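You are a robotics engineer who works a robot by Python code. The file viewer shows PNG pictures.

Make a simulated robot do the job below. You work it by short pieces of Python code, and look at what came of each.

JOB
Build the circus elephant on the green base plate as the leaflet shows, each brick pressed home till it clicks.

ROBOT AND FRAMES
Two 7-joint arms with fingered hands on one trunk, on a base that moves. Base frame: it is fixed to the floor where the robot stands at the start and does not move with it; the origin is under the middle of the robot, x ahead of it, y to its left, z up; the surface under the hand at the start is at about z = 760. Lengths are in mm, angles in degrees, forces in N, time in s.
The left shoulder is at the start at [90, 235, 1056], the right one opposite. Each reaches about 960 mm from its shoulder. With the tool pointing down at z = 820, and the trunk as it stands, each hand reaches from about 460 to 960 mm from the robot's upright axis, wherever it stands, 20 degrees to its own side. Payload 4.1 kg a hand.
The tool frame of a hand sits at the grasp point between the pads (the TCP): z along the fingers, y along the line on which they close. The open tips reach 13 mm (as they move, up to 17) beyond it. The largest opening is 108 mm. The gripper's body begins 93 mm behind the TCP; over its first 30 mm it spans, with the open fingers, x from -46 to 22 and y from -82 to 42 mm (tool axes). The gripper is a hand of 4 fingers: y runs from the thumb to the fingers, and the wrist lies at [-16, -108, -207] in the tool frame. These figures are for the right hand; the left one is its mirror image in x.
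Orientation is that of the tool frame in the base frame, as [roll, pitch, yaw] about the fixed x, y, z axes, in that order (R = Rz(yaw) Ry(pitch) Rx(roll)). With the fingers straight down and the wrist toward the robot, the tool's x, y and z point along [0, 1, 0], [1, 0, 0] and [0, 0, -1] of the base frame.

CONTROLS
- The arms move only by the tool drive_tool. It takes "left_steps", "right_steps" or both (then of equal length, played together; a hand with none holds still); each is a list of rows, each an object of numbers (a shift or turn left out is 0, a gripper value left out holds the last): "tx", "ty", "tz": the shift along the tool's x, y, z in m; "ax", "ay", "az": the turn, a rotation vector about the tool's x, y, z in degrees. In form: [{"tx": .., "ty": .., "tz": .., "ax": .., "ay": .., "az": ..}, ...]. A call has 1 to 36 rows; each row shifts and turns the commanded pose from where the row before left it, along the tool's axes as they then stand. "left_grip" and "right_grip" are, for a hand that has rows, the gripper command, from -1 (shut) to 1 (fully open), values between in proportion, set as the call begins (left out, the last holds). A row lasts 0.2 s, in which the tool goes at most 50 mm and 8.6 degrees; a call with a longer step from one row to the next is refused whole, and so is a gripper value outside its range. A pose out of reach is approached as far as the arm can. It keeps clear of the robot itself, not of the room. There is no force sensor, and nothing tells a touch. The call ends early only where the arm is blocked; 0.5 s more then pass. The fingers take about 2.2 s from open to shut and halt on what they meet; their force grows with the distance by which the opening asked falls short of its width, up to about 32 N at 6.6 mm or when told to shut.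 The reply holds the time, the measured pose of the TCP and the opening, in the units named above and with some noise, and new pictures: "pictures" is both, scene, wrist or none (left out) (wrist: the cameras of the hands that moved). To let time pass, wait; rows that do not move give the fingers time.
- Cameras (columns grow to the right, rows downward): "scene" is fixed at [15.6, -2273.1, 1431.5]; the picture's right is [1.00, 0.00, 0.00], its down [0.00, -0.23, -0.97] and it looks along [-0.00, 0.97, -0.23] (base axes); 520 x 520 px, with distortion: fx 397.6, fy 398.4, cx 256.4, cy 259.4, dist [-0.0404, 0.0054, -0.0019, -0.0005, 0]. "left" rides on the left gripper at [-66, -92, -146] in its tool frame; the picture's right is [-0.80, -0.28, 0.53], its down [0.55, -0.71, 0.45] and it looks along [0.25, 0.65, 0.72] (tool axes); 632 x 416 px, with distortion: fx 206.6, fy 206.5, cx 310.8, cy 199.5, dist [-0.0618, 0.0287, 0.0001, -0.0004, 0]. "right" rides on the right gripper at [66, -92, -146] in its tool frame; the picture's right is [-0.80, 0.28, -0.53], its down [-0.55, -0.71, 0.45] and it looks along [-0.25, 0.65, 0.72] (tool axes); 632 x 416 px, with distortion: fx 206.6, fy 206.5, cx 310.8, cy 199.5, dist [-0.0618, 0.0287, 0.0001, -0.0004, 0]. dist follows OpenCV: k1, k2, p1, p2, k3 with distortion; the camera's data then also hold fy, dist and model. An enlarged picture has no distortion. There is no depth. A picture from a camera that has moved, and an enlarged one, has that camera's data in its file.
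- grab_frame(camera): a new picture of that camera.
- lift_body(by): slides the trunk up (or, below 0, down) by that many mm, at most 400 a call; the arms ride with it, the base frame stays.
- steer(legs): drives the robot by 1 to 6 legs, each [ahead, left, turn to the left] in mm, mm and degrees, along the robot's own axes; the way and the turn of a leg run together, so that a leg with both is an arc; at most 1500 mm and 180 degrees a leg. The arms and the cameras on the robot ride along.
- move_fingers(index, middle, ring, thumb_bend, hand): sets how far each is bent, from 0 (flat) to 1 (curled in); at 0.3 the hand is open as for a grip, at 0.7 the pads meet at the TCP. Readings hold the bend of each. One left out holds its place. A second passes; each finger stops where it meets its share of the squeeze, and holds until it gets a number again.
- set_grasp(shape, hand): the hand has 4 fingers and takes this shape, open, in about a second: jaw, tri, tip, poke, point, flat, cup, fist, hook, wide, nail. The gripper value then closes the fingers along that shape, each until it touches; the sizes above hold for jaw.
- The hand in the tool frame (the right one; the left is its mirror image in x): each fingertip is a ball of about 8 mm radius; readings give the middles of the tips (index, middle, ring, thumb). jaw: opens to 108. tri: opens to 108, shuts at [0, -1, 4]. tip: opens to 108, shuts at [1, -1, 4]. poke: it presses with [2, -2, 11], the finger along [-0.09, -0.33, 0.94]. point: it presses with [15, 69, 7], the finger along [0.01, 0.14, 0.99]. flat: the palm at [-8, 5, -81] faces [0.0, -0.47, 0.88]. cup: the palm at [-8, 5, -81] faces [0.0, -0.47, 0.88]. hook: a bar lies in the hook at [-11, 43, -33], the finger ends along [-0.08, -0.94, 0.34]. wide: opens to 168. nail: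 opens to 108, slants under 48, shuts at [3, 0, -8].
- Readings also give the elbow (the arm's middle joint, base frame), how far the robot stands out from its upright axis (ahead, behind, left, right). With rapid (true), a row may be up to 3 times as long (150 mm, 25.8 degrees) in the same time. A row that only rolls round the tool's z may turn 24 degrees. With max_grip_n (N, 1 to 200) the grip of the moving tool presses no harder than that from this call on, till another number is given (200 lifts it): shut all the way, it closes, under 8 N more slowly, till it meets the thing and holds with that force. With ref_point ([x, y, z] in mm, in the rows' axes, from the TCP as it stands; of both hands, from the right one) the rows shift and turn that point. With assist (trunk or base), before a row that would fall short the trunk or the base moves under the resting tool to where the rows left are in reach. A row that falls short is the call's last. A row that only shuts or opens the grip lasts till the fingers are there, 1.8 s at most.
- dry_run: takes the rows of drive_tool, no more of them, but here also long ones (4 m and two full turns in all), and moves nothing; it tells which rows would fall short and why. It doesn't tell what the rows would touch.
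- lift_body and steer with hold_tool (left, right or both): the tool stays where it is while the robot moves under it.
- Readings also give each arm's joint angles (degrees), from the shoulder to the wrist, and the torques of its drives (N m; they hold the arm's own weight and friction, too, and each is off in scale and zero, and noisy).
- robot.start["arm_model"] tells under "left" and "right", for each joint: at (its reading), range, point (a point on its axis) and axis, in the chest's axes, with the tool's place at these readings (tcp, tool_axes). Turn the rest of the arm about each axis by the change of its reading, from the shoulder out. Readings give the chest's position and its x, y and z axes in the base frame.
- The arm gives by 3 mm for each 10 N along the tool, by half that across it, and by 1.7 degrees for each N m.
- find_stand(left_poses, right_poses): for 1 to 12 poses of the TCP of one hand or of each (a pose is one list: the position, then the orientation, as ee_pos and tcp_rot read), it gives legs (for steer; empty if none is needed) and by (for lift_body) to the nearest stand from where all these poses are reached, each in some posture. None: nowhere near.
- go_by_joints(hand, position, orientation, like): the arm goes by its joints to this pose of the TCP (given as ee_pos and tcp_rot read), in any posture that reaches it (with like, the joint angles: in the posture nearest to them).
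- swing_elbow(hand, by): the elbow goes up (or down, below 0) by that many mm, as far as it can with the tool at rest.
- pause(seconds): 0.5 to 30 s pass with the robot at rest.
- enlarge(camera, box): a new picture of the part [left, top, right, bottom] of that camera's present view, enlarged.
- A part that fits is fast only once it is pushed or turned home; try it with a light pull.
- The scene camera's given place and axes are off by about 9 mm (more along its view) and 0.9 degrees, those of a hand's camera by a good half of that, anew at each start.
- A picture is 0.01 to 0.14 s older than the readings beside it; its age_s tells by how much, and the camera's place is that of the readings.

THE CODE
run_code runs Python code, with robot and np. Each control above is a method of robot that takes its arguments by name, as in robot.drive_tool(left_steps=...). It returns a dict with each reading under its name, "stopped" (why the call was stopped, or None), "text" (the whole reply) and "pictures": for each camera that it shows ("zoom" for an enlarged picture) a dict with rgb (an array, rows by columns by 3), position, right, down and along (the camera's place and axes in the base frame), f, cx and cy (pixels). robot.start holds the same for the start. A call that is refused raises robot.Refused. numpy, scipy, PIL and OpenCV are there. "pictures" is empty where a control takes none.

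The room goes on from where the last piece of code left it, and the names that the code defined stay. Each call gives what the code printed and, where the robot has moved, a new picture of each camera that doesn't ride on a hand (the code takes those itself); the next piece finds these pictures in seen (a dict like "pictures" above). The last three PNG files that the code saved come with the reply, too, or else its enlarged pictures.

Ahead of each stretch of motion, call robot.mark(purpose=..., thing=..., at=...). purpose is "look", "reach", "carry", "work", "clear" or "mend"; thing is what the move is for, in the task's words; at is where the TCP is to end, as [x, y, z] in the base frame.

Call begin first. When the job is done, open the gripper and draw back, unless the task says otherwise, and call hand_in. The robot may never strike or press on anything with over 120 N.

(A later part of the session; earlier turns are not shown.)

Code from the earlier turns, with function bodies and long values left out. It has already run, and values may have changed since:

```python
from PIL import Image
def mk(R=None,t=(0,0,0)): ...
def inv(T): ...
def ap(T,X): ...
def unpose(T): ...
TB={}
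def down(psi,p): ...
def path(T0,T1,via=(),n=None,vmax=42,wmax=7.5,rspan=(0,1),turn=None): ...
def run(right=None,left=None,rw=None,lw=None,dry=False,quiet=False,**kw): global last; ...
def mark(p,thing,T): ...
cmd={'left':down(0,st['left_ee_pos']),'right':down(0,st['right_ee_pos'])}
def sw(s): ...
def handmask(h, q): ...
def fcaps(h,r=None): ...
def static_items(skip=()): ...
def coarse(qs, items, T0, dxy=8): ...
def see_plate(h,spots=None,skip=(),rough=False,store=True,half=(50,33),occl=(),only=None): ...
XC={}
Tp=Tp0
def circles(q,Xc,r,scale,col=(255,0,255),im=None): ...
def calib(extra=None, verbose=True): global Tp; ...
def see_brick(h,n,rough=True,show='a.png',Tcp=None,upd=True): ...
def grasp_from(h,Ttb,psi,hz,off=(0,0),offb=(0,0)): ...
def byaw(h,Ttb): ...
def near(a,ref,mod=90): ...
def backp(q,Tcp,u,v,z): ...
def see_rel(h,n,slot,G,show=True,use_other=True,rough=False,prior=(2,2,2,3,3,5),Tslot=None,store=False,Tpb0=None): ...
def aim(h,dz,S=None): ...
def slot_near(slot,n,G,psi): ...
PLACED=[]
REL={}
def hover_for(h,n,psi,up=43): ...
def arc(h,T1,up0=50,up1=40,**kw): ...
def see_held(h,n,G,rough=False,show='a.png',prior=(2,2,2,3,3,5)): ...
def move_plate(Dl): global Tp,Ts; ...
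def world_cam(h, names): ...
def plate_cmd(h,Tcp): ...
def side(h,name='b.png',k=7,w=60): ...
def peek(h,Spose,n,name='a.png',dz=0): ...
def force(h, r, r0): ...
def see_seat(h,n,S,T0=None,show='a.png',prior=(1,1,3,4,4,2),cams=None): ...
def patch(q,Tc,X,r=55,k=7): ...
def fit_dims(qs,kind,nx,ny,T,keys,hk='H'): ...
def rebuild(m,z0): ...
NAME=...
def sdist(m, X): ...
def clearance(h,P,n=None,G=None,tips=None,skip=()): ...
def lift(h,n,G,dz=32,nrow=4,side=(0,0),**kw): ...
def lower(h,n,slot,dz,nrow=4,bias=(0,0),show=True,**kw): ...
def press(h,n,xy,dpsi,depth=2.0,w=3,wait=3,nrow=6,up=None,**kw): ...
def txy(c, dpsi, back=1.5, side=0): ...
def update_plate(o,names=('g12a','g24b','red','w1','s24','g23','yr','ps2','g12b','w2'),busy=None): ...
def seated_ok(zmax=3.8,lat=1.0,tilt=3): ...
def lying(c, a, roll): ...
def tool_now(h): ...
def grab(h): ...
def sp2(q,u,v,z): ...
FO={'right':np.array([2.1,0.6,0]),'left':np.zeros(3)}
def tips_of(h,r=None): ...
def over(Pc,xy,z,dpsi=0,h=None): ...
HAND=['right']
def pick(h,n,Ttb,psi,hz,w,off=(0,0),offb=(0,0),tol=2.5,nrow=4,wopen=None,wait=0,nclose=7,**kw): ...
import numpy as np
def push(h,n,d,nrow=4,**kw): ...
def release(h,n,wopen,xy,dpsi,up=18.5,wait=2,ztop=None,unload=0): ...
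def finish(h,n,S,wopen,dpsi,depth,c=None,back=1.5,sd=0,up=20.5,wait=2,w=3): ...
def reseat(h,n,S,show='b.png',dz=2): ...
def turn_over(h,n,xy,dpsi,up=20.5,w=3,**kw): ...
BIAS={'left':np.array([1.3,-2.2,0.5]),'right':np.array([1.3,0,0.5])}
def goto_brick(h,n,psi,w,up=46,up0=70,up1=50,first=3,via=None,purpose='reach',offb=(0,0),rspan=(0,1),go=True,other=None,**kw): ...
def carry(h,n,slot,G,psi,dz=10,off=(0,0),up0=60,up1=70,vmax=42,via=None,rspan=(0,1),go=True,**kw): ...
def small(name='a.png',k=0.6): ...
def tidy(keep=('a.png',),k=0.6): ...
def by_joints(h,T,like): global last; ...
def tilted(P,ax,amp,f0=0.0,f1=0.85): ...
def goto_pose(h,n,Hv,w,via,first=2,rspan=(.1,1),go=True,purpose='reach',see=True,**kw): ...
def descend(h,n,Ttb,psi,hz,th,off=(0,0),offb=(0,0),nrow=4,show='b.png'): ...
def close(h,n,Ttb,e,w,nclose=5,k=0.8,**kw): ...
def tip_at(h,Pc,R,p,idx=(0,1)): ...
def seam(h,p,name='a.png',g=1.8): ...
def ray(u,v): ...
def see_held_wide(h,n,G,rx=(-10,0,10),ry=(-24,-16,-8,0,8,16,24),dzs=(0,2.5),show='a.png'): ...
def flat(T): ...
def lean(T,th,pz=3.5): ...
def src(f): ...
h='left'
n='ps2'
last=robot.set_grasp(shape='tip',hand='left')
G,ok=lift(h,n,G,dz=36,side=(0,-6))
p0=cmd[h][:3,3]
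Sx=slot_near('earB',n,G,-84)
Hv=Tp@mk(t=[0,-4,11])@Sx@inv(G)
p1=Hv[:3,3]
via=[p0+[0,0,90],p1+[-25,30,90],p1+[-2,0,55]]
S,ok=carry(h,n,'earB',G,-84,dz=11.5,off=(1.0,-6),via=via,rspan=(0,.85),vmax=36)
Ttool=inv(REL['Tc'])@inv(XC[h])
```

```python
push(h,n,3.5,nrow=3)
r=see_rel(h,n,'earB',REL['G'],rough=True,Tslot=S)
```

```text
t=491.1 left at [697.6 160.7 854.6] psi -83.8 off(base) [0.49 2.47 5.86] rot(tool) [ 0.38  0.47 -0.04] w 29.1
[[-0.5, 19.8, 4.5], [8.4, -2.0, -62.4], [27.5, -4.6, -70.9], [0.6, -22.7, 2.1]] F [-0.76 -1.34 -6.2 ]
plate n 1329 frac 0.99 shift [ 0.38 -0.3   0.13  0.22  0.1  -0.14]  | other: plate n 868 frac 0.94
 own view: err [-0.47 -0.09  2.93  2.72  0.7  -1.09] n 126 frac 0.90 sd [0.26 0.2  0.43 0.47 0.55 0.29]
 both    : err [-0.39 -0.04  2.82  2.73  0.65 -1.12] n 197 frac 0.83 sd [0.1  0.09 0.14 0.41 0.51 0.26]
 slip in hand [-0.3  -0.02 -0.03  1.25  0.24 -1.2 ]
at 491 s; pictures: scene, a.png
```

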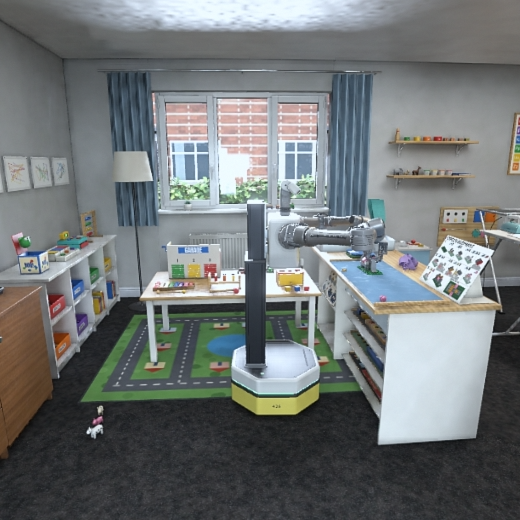

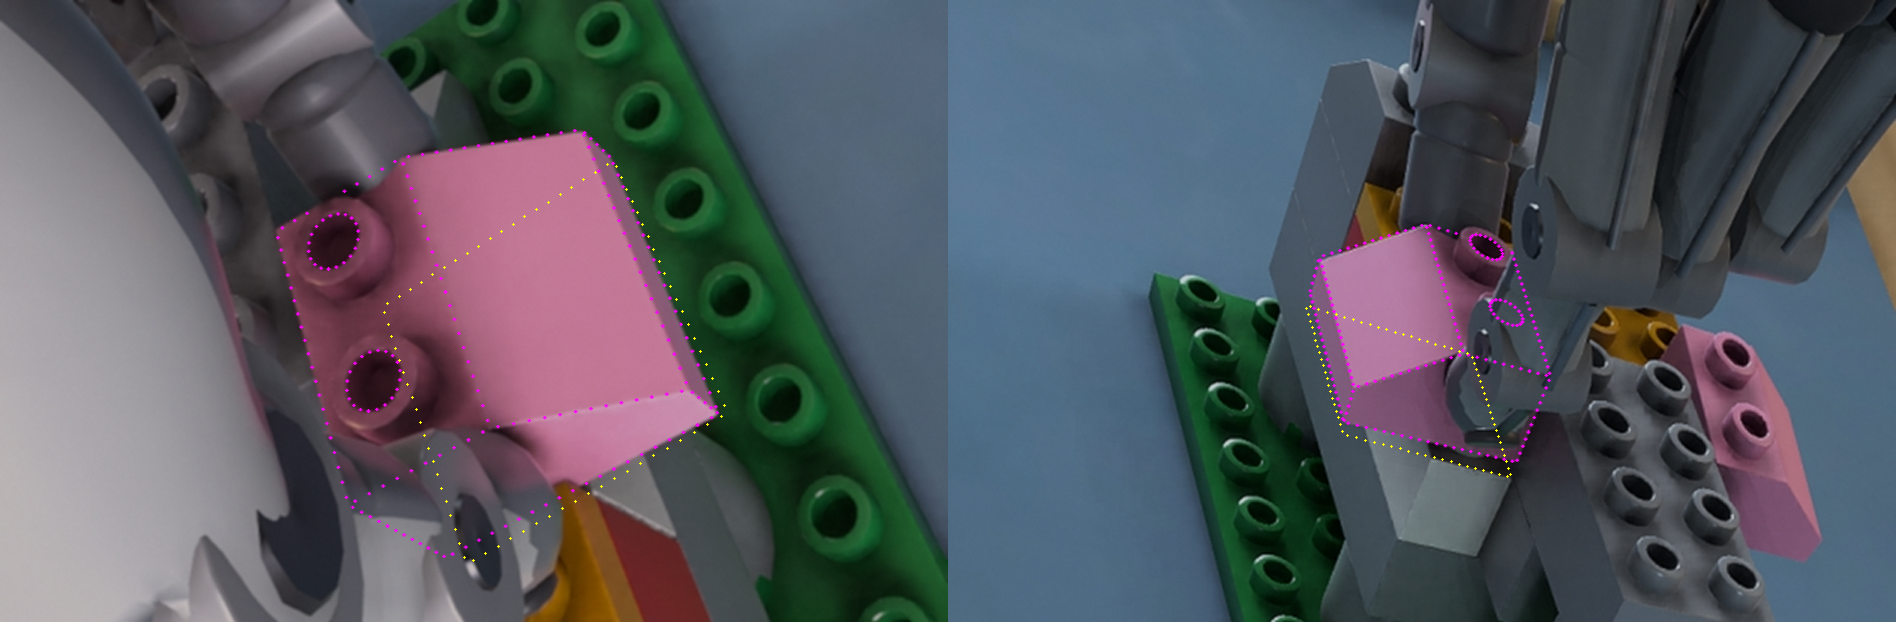

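```python
d=Tp[:3,:3]@np.array([0.3,1.6,0.0]);A=mk(t=d)@cmd[h];mark('work',NAME[n]+': press home',A);r0=last
run(left=path(cmd[h],A,n=2));print(last['left_fingertips'],force(h,last,r0))
r=see_rel(h,n,'earB',REL['G'],rough=True,Tslot=S)
```

```text
t=492.0 left at [698.  160.4 854.9] psi -83.6 off(base) [-0.74  2.28  6.16] rot(tool) [ 0.48  0.27 -0.24] w 28.2
[[-0.2, 18.4, 4.5], [8.4, -2.0, -62.4], [27.5, -4.6, -70.9], [0.9, -22.4, 2.3]] [ 5.64 -0.83 -1.13]
plate n 1337 frac 0.99 shift [ 0.34 -0.31  0.44  0.15  0.06 -0.04]  | other: plate n 870 frac 0.94
 own view: err [-0.31 -0.05  3.26  0.92  0.51 -0.  ] n 122 frac 0.90 sd [0.27 0.19 0.44 0.47 0.55 0.29]
 both    : err [-0.18 -0.    3.08  0.83  0.44 -0.05] n 198 frac 0.85 sd [0.09 0.1  0.13 0.43 0.51 0.27]
 slip in hand [-0.02 -0.19  0.09 -1.76 -0.28  0.96]
at 492 s; pictures: scene, a.png
```

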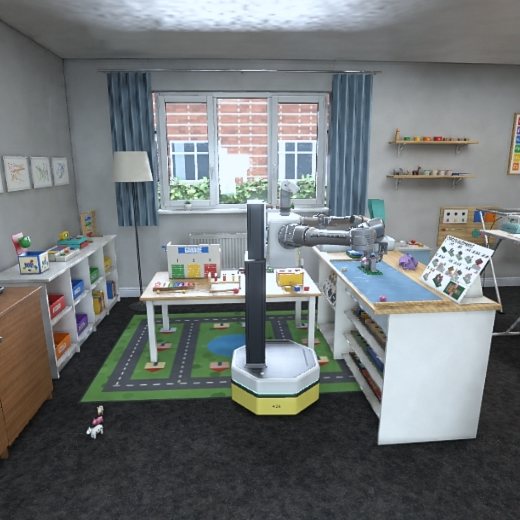

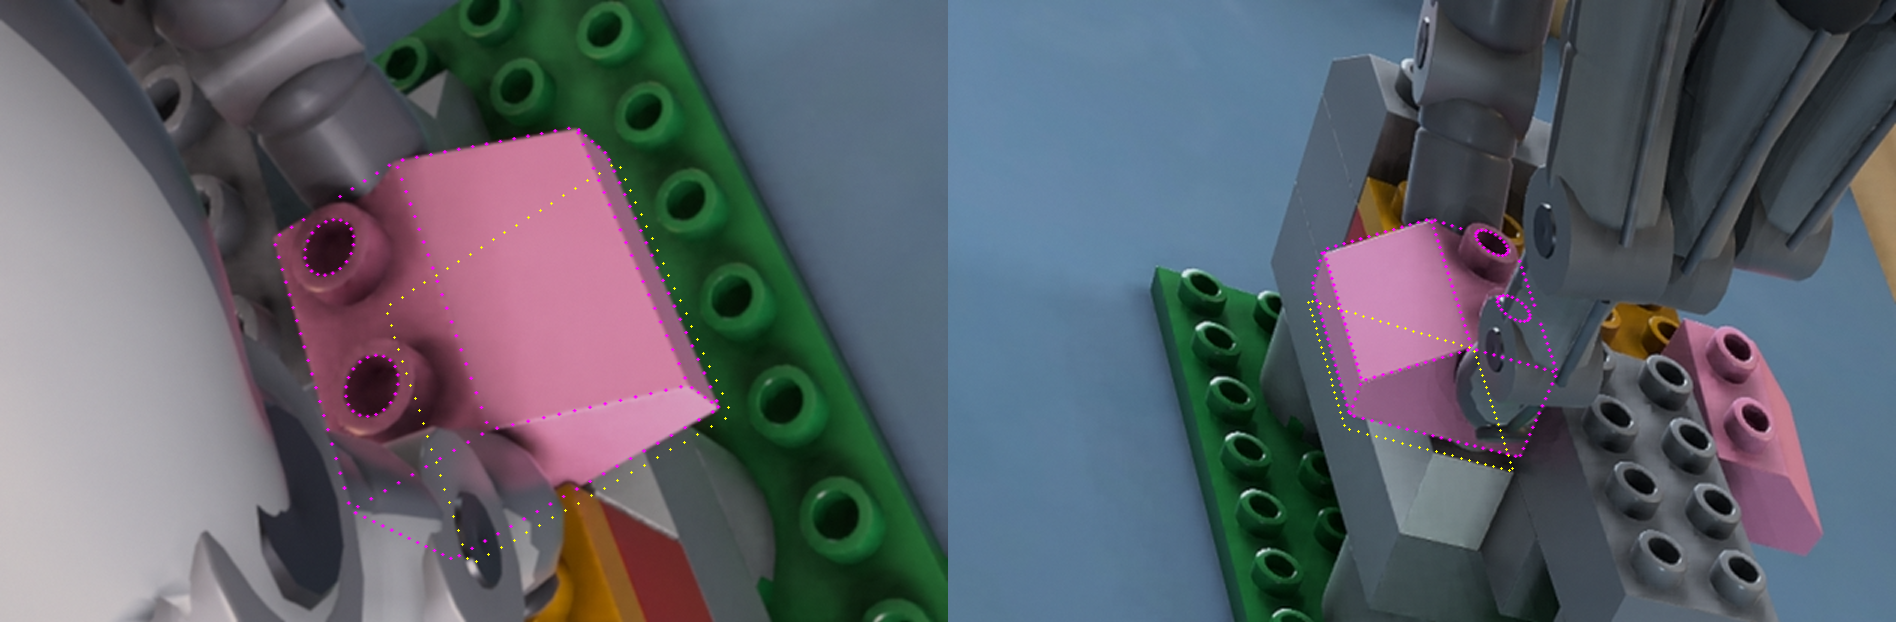

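```python
Pc=tool_now(h)@XC[h]@REL['Tc'];zt=86.8
B=mk(t=Tp[:3,:3]@np.array([0,-0.8,4.8]))@cmd[h]
A=mk(t=[0,0,25])@B
mark('work',NAME[n]+': press home',A)
run(left=path(cmd[h],B,n=2),quiet=True)
run(left=[B]+path(B,A,n=4),lw=37);print(last['left_fingertips'])
T=see_seat(h,n,S,mk(t=[0,0,2.8])@S,prior=(1,1,3,8,4,2))
```

```text
t=495.1 left at [698.3 160.9 877.6] psi -83.9 off(base) [ 0.36  2.88 -0.94] rot(tool) [0.28 0.27 0.06] w 38.5
[[0.3, 25.9, 4.2], [9.2, -3.5, -51.6], [27.4, -6.0, -60.2], [1.9, -26.6, 2.4]]
  left plate n 997 frac 0.97 shift [ 1.36  0.67 -0.12  0.17  0.1  -0.01]
  right plate n 1378 frac 0.93 shift [ 1.17 -0.65 -0.22 -0.02 -0.06 -0.09]
ps2 seat err [ 0.07  0.01  3.13 -0.36  1.67  0.17] n 243 frac 0.79 sd [0.09 0.1  0.1  0.47 0.51 0.26]
at 495 s; pictures: scene, a.png
```

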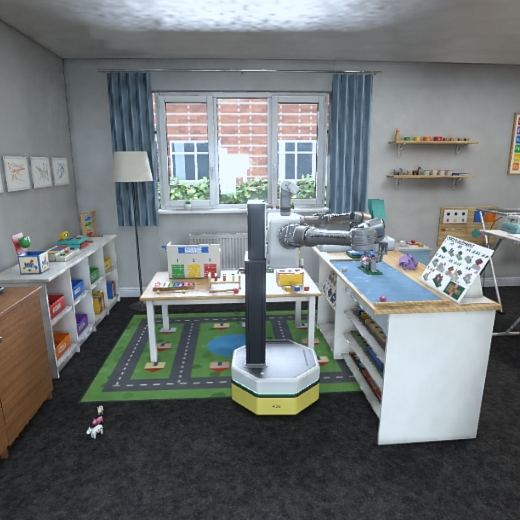

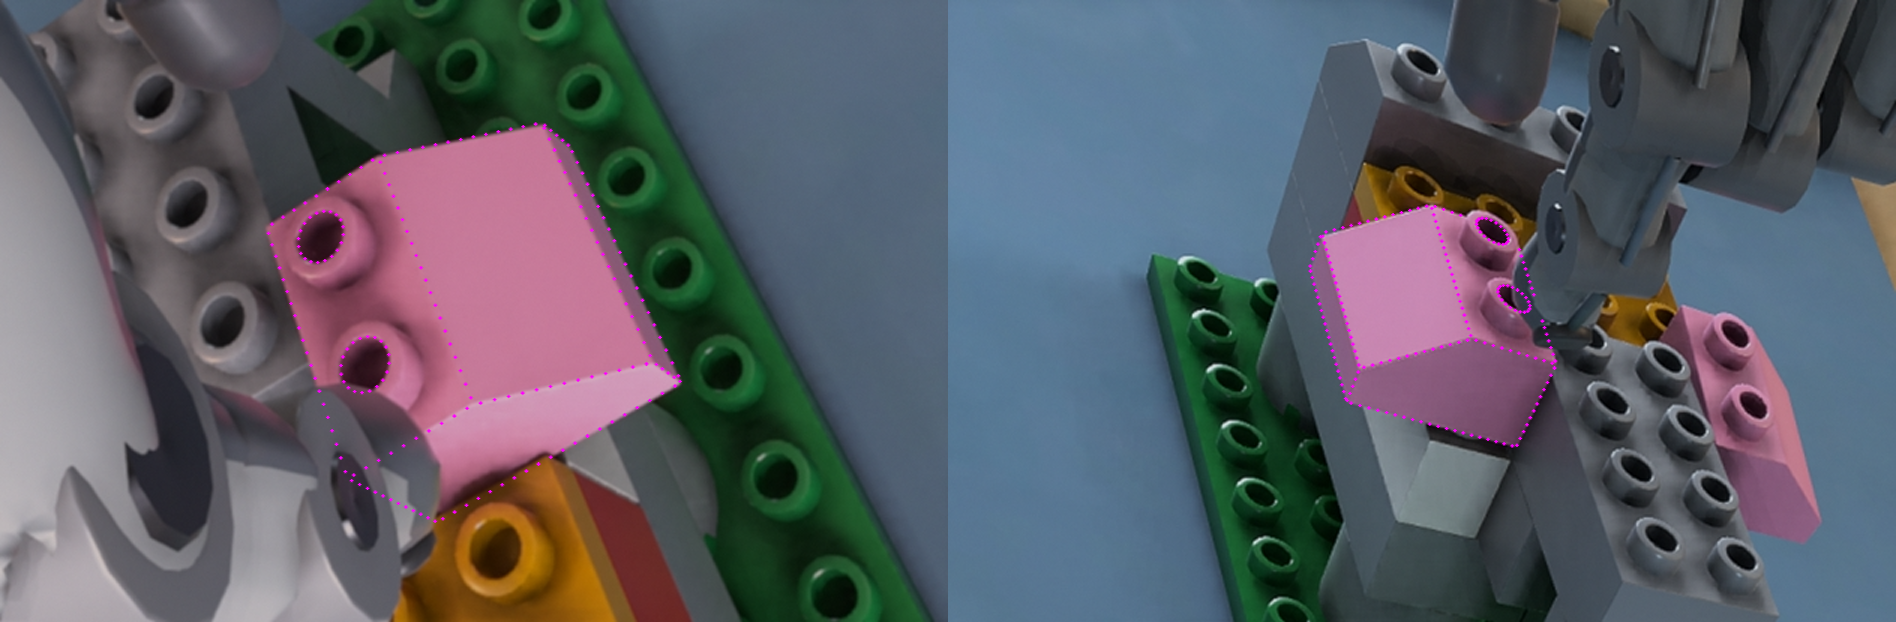

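```python
move_plate(mk(t=[0.9,-0.2,0]))
REL.update(Pc=plate_cmd(h,REL['Tc']),zt=86.8)
press(h,n,(0.7,-23.8),-90,depth=-3.0,w=3,wait=3,nrow=5,max_grip_n=30)
T=see_seat(h,n,S,prior=(1,1,3,8,4,2))
```

```text
plate moved [ 0.9 -0.2  0.   0.   0.   0. ] ; from its start [  8.82 -23.26] 1.1 deg
t=498.2 left at [699.6 160.2 866.4] psi -83.8 off(base) [-1.8   0.77  8.73] rot(tool) [-0.2   0.1   0.15] w 4.3
[[-2.9, 7.8, 4.4], [9.2, -3.5, -51.6], [27.9, -6.7, -59.6], [0.2, -12.6, 4.6]] F [  5.5    0.88 -18.14]
  left plate n 979 frac 0.97 shift [ 0.72 -0.39 -0.42  0.16  0.07 -0.01]
  right plate n 1422 frac 0.93 shift [ 0.22 -0.63 -0.69 -0.02 -0.02 -0.1 ]
ps2 seat err [ 0.03  0.05 -0.31 -0.03  0.94  0.34] n 188 frac 0.82 sd [0.09 0.14 0.13 0.62 0.47 0.29]
at 498 s; pictures: scene, a.png
```

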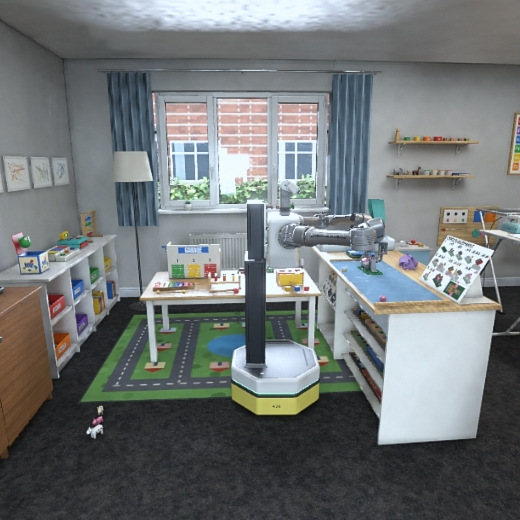

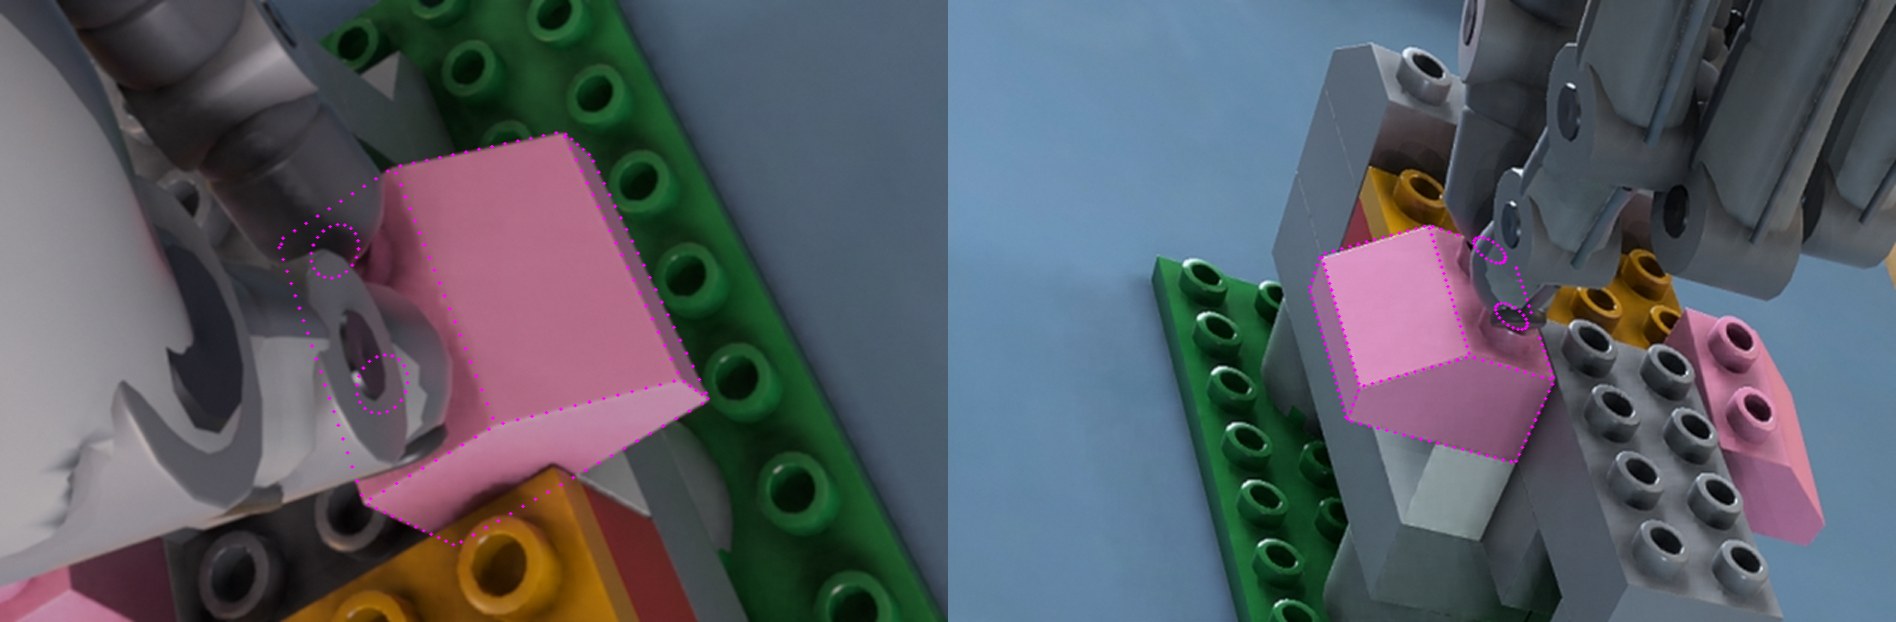

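```python
PLACED.append(n);TB[n]=S
h='right';n='pr';HAND[0]=h
HvR=down(35,ap(Tp@TB[n],[0,0,0])+[0,0,48]+BIAS[h])@mk(t=-FO[h])
WL=down(-55,[592,290,890])
pr_=cmd['right'][:3,3];pl_=cmd['left'][:3,3]
PR=path(cmd['right'],HvR,[HvR[:3,3]+[0,20,70]]);N=len(PR)
PL=path(cmd['left'],WL,[pl_+[0,0,50],pl_+[0,0,50]],n=N,rspan=(.25,1))
t=run(right=PR,left=PL,dry=True);print(N,t.split('\n')[0]);print(clearance('right',PR));print(clearance('left',PL))
print(np.round(np.array([T[:3,3] for T in PL]),0))
if t.startswith('every row'):
    mark('reach',NAME[n],HvR);run(right=PR,left=PL,rw=46,max_grip_n=30)
    print(last['left_elbow'],last['left_joint angles'],last['right_fingertips'])
    Ttb=see_brick(h,n);print('brick in tool',unpose(Ttb));tidy(('a.png',),0.7)
```

```text
10 every row is in reach
- - - - - - - - - tip-pr:13
tip-ps2:-5 tip-ps2:8 - - - - - - - -
[[701. 159. 868.]
 [699. 162. 887.]
 [686. 177. 900.]
 [671. 196. 901.]
 [656. 214. 899.]
 [641. 232. 898.]
 [625. 250. 895.]
 [610. 268. 893.]
 [598. 283. 891.]
 [592. 290. 890.]]
t=501.3 right at [ 634.7 -401.8  814.6] psi 35.0 off(base) [-3.4   0.19 -0.82] rot(tool) [ 0.  -0.2 -0. ] w 42.9
t=501.3 left at [592.3 292.5 890.7] psi -55.2 off(base) [0.3 2.5 0.7] rot(tool) [0.3 0.2 0.2] w 5.6
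[269.6, 607.1, 1140.0] [44.6, 100.0, -42.2, 139.1, 100.0, -44.4, -2.1] [[8.5, 30.3, 3.6], [-9.2, 30.3, 4.8], [-26.9, -7.9, -60.0], [-2.5, -31.7, 3.3]]
pr n 149 rms 0.27 frac 0.94 vs predicted [ 0.33  0.26  0.05 -0.06  0.02 -4.55] sd [0.22 0.18 0.45 0.18 0.17 0.36]
brick in tool [  1.42   2.82  47.11 180.    -0.23 158.48]
at 501 s; pictures: scene, a.png
```

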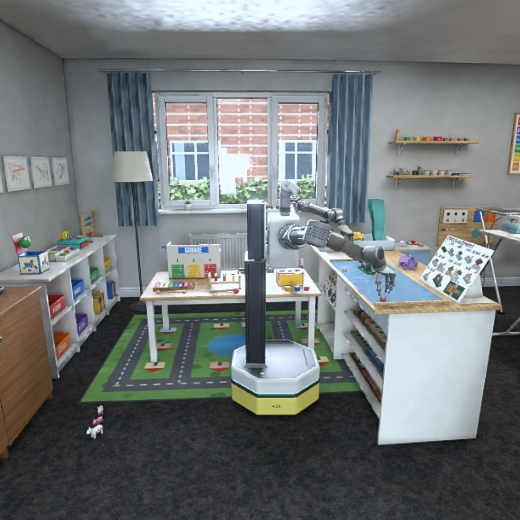

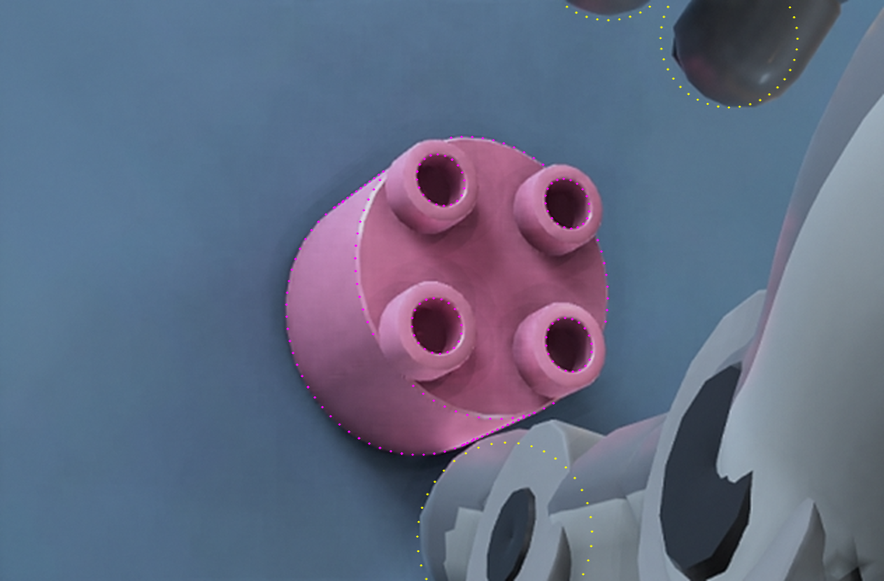

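```python
for o in ((0,0),(-1.1,0.3),(1.1,-0.3)):
    Gp=grasp_from(h,Ttb,35,17.5,off=o);print(o,unpose(inv(Gp)@cmd[h]@Ttb))
o=min(((-1.1,0.3),(1.1,-0.3)),key=lambda o:abs((inv(grasp_from(h,Ttb,35,17.5,off=o))@cmd[h]@Ttb)[0,3]-1.0))
Ttb,e=descend(h,n,Ttb,35,17.5,0,off=o,show='a.png');print(unpose(Ttb),last['right_fingertips'],last['right_bend']);tidy(('a.png',),0.7)
```

```text
(0, 0) [  2.1    0.6   17.5  180.    -0.23 158.48]
(-1.1, 0.3) [  3.2    0.3   17.5  180.    -0.23 158.48]
(1.1, -0.3) [  1.     0.9   17.5  180.    -0.23 158.48]
t=502.5 right at [ 635.8 -399.3  786.1] psi 34.6 off(base) [-3.63  1.24  0.29] rot(tool) [-0.1 -0.   0.4] w 42.9
pr n 160 rms 0.34 frac 0.96 vs predicted [-0.91 -0.23  0.74 -0.06  0.04 -0.04] sd [0.2  0.15 0.34 0.17 0.17 0.35]
off [ 0.17 -0.75  0.39] tips in brick [[2.7, 32.0, 14.4], [19.1, 25.4, 13.2], [-10.2, -29.6, 14.5]]
[  1.17   0.15  17.89 179.84  -0.1  158.08] [[8.5, 30.3, 3.6], [-9.2, 30.3, 4.8], [-26.9, -7.9, -60.0], [-2.5, -31.7, 3.3]] [0.53, 0.53, 0.95, 0.54]
at 503 s; pictures: scene, a.png
```

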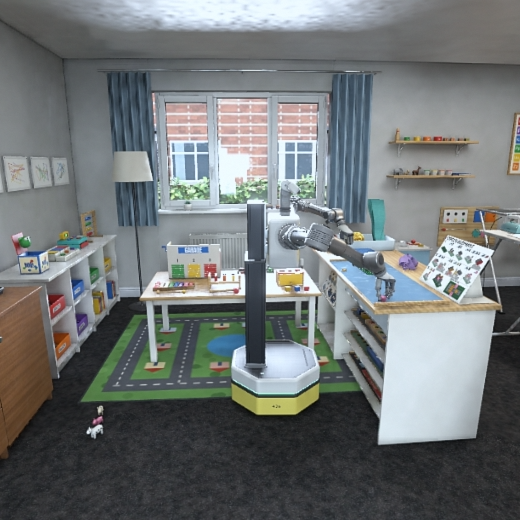

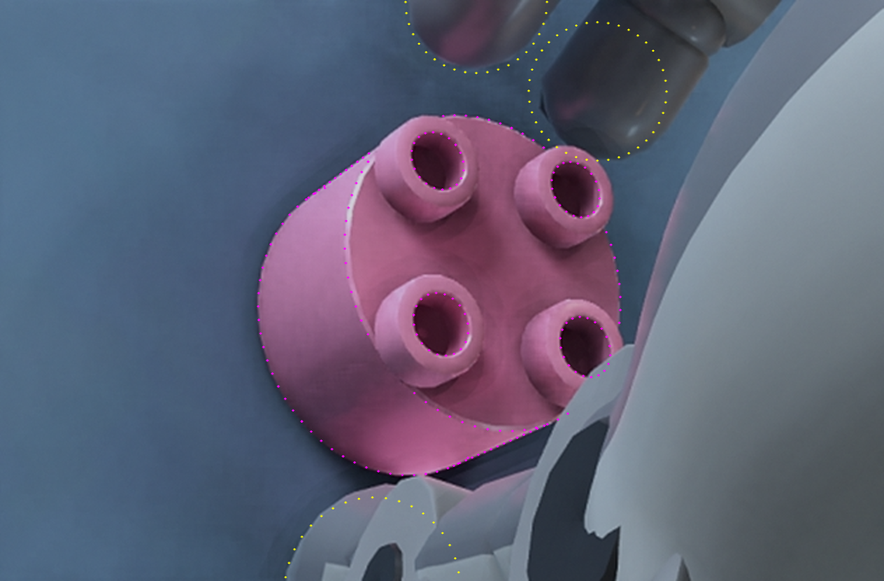

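```python
last=robot.move_fingers(index=0.645,middle=0.658,thumb_bend=0.638,hand='right')
print(last['right_fingertips'],last['right_bend'],last['right_width'])
G,inf=see_held(h,n,Ttb,rough=True,prior=(4,4,1.5,5,3,5));print('tips in brick',ap(inv(G),tips_of(h))[[0,1,3]].round(1).tolist());tidy(('a.png',),0.7)
```

```text
[[7.6, 15.7, 5.4], [-9.0, 16.4, 5.5], [-26.9, -7.9, -60.0], [-1.5, -24.4, 4.4]] [0.63, 0.63, 0.95, 0.61] 26.5
pr in tool [   1.31   -1.92   17.83 -178.81   -0.3   158.63] n 106 frac 0.93 slip [-0.89 -1.86  0.05  1.35  0.2  -0.56]
tips in brick [[-1.2, 20.3, 12.0], [14.5, 14.9, 12.1], [-7.4, -20.4, 13.8]]
at 504 s; pictures: scene, a.png
```

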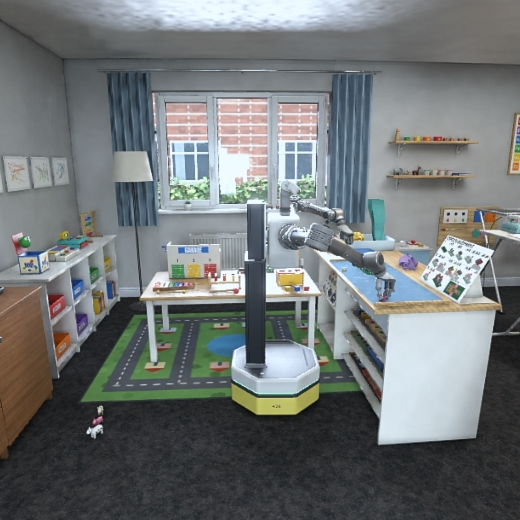

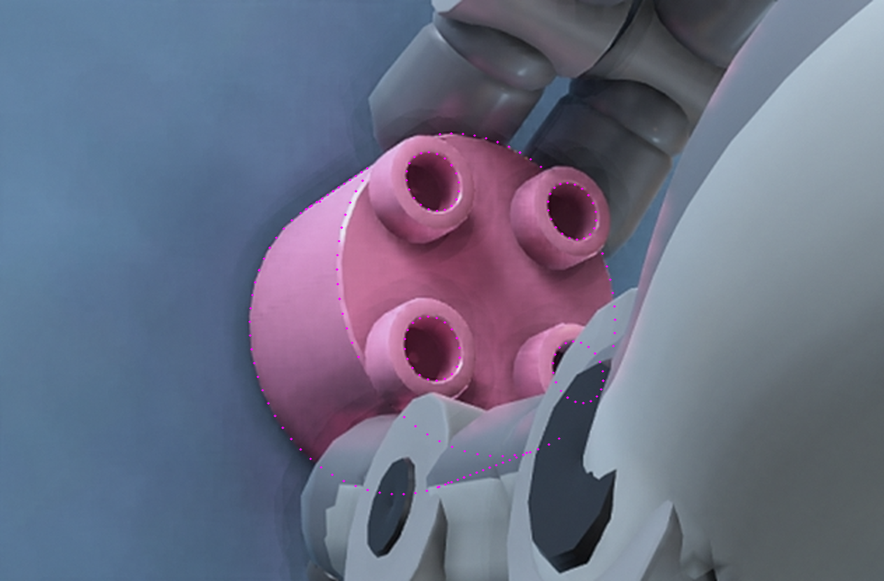

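```python
G,ok=lift(h,n,G,dz=32);print(ok,'tips in brick',ap(inv(G),tips_of(h))[[0,1,3]].round(1).tolist())
sl=[k for k,v in globals().items() if isinstance(v,dict) and 'earA' in v];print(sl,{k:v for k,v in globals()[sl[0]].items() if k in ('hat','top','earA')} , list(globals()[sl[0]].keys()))
tidy(('a.png',),0.7)
```

```text
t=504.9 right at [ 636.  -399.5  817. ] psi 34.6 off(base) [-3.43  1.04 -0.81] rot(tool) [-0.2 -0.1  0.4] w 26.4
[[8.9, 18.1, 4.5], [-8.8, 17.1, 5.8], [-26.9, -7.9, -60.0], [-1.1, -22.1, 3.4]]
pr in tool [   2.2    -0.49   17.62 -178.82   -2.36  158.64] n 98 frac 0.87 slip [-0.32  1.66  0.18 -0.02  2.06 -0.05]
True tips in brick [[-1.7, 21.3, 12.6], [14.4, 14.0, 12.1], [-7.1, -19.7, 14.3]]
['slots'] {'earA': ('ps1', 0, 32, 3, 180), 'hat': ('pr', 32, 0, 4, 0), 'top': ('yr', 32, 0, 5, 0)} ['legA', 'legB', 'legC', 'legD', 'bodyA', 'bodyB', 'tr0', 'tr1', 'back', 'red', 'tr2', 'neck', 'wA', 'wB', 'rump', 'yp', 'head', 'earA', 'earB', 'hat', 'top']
at 505 s; pictures: scene, a.png
```

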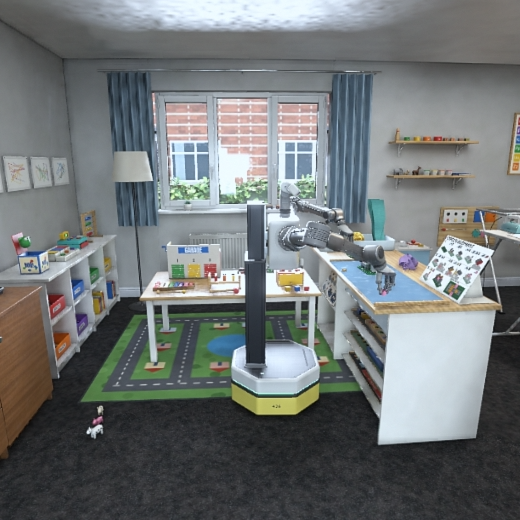

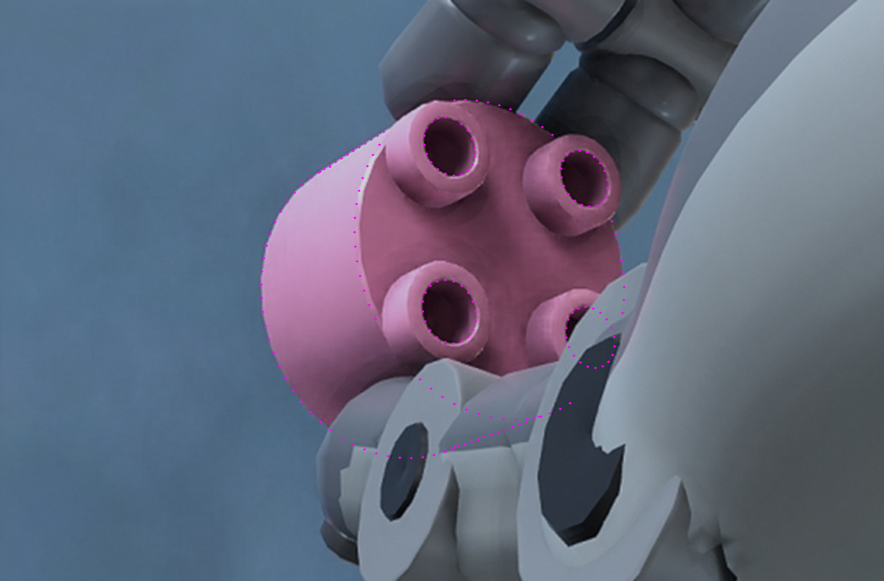

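```python
import glob;print(sorted(glob.glob('*.png')))
im=robot.grab_frame(camera='right')['pictures']['right']['rgb'];Image.fromarray(im).resize((1264,832)).save('a.png')
```

```text
['L.png', 'R.png', 'a.png', 'left.png', 'right.png', 'z.png']
at 505 s; pictures: a.png
```

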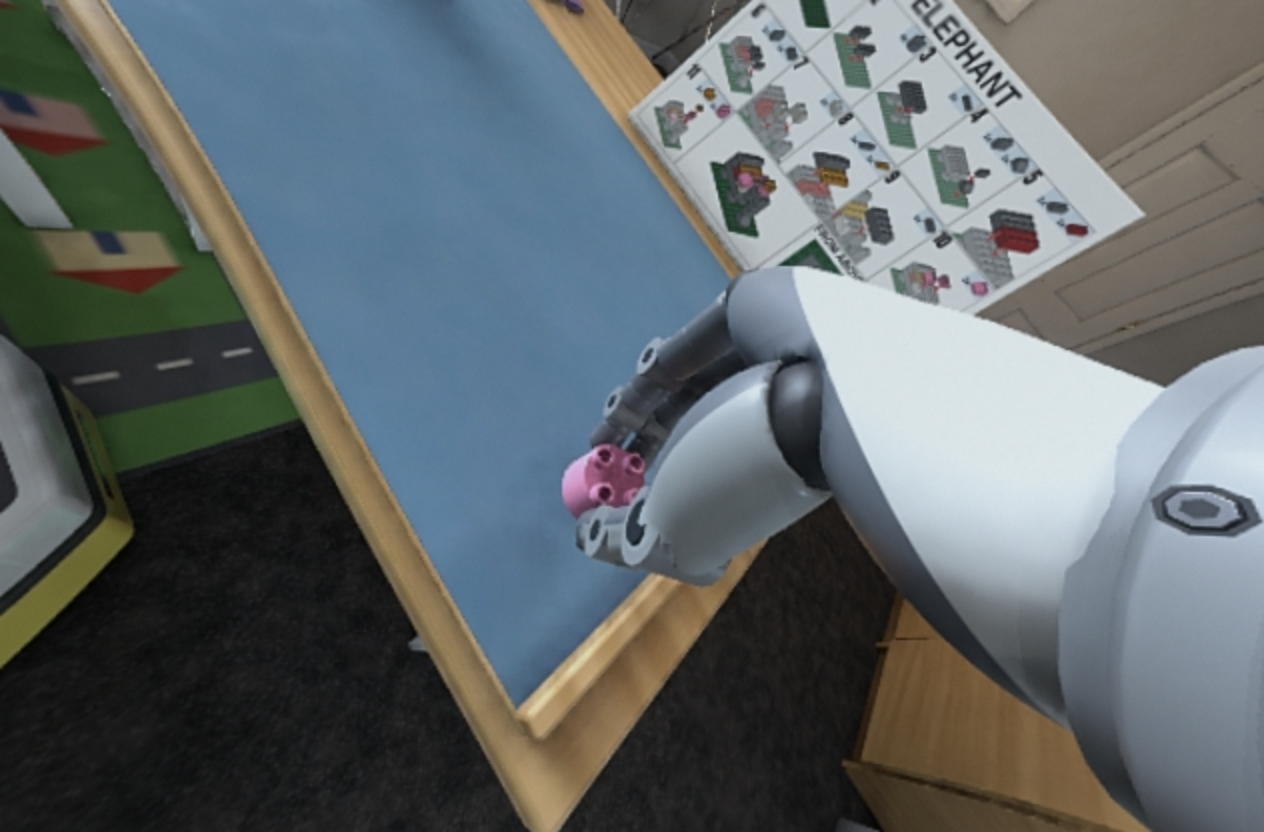

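```python
def enl(cam,box,rot=0):
    q=robot.enlarge(camera=cam,box=[int(b) for b in box])['pictures']['zoom'];return Image.fromarray(q['rgb']).rotate(rot,resample=Image.BICUBIC,expand=False)
a=enl('right',[312,28,378,88],48);b=enl('right',[340,64,402,126],48);c=enl('right',[436,116,502,172],48)
print(a.size,b.size,c.size)
W=Image.new('RGB',(1900,700));W.paste(a.resize((770,700)),(0,0));W.paste(b.resize((700,700)),(770,0));W.paste(c.resize((430,365)),(1470,0));W.save('a.png')
```

```text
(632, 415) (632, 415) (632, 415)
at 505 s; pictures: a.png
```

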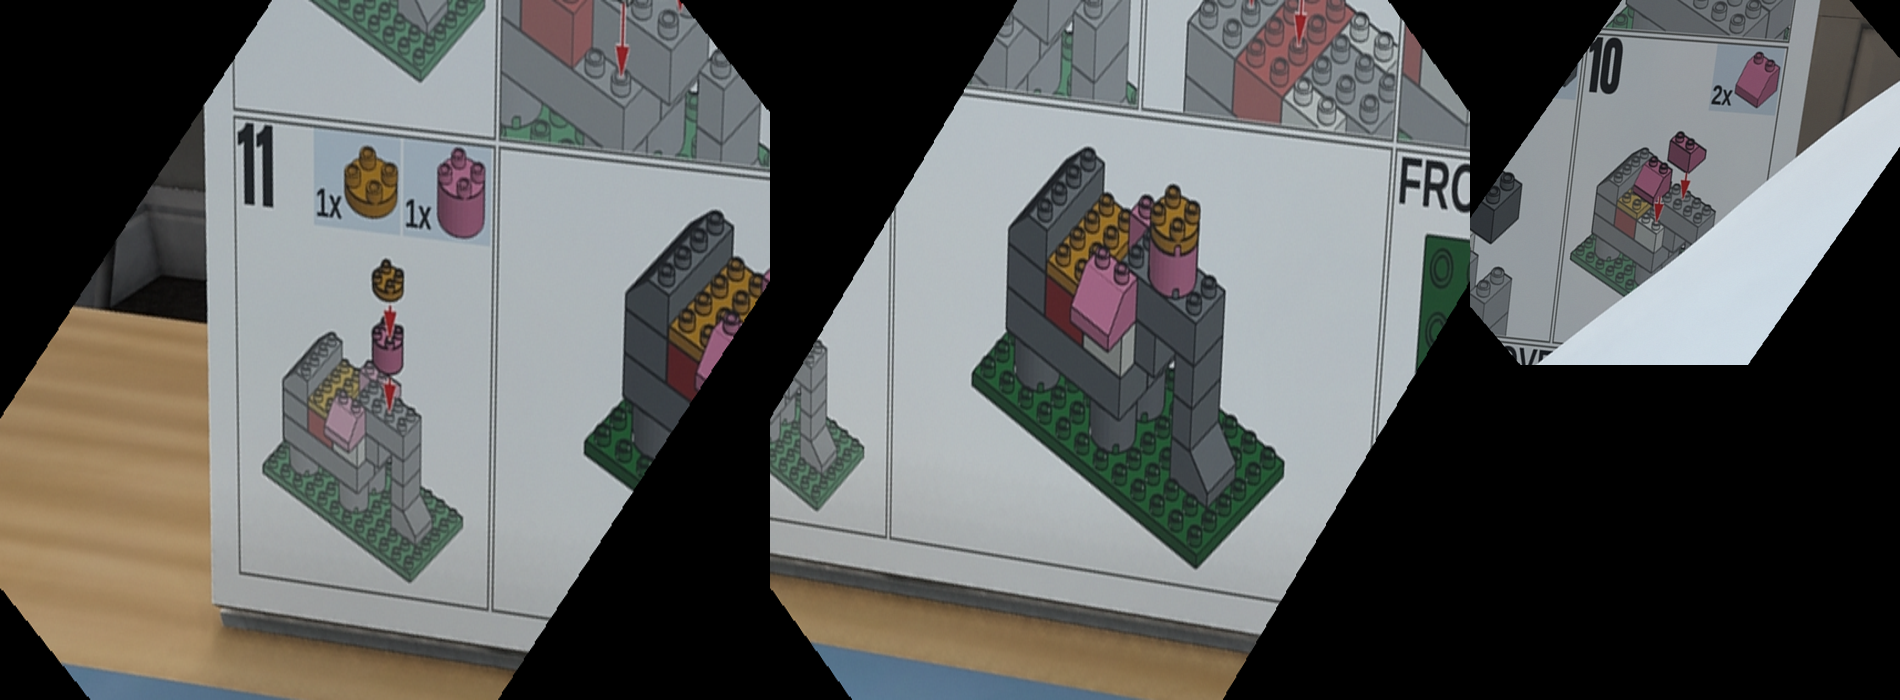

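```python
p0=cmd[h][:3,3];Sx=slot_near('hat',n,G,75);p1=(Tp@mk(t=[0,0,11])@Sx@inv(G))[:3,3];print(p1)
via=[p0+[10,40,80],p1+[-8,-60,55],p1+[0,0,40]]
S,ok=carry(h,n,'hat',G,75,dz=11.5,off=(0,0),via=via,rspan=(0,.9),vmax=38)
print(last['right_elbow'],last['right_joint angles'])
r=see_rel(h,n,'hat',G,rough=True,Tslot=S)
```

```text
[730.16 134.34 878.75]
18 psi 75.1 every row is in reach
clearance on the way - - - - - - - - - - - - - - - - g24a:21 g24a:8
t=509.6 right at [730.7 133.7 879.2] psi 74.7 off(base) [-0.76 -0.64 -0.55] rot(tool) [-0.16 -0.09  0.38] w 26.3
[[8.9, 18.1, 4.5], [-8.8, 18.3, 5.4], [-26.9, -7.9, -60.0], [-1.2, -22.3, 3.7]]
[592.0, -289.3, 1066.2] [86.9, 29.7, -71.4, 99.8, 79.1, -56.0, 14.9]
plate n 2023 frac 0.97 shift [ 0.46 -0.49  0.64 -0.   -0.01 -0.07]  | other: plate n 519 frac 0.60
 own view: err [ 1.01  1.38 10.08 -0.64 -0.03 -0.69] n 105 frac 0.91 sd [0.32 0.23 0.53 0.44 0.34 0.41]
 both    : err [ 0.85  1.56  9.79 -0.65  0.1  -0.63] n 183 frac 0.80 sd [0.09 0.07 0.13 0.37 0.3  0.39]
 slip in hand [ 0.16  0.18 -0.24 -0.13  0.78 -0.21]
at 510 s; pictures: scene, a.png
```

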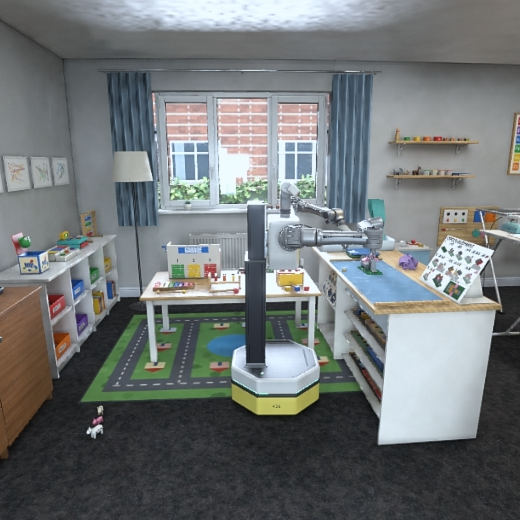

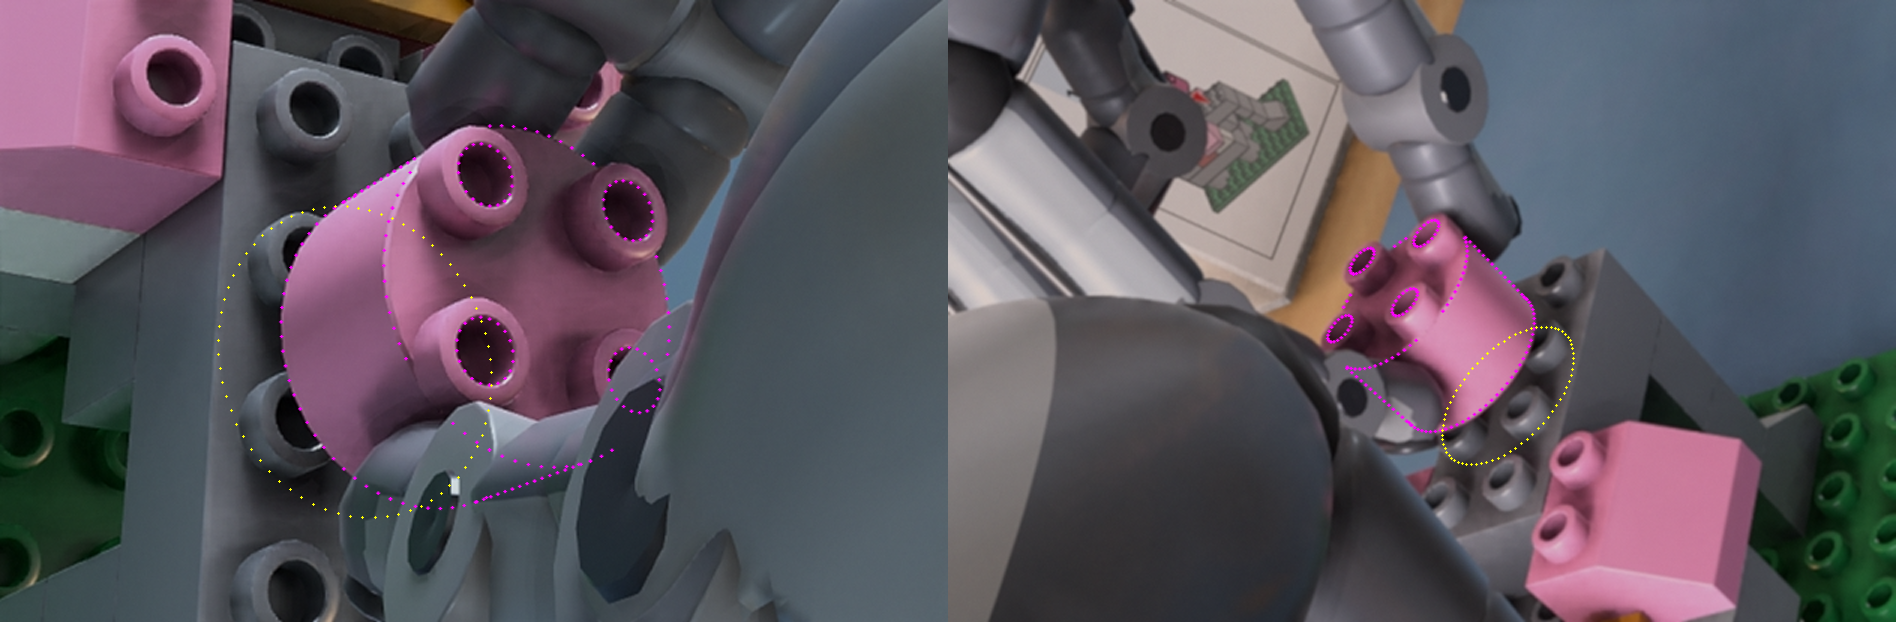

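```python
r=lower(h,n,'hat',1.0,nrow=4,rough=True)
```

```text
t=510.5 right at [728.1 134.3 871.4] psi 75.1 off(base) [-1.49 -0.69  0.42] rot(tool) [-0.3   0.25  0.6 ] w 26.3
[[8.9, 18.1, 4.5], [-8.8, 18.3, 5.4], [-26.9, -7.9, -60.0], [-1.2, -22.3, 3.7]]
plate n 1804 frac 0.98 shift [ 0.14 -0.18 -0.25 -0.08  0.08 -0.05]  | other: plate n 483 frac 0.60
 own view: err [ 0.13 -0.36  3.65 -0.39  0.09 -0.13] n 104 frac 0.90 sd [0.34 0.25 0.55 0.46 0.36 0.42]
 both    : err [ 0.06 -0.29  3.49 -0.46  0.1  -0.15] n 183 frac 0.79 sd [0.09 0.07 0.13 0.38 0.31 0.39]
 slip in hand [-0.13 -0.04  0.23  0.01  0.27 -0.01]
at 511 s; pictures: scene, a.png
```

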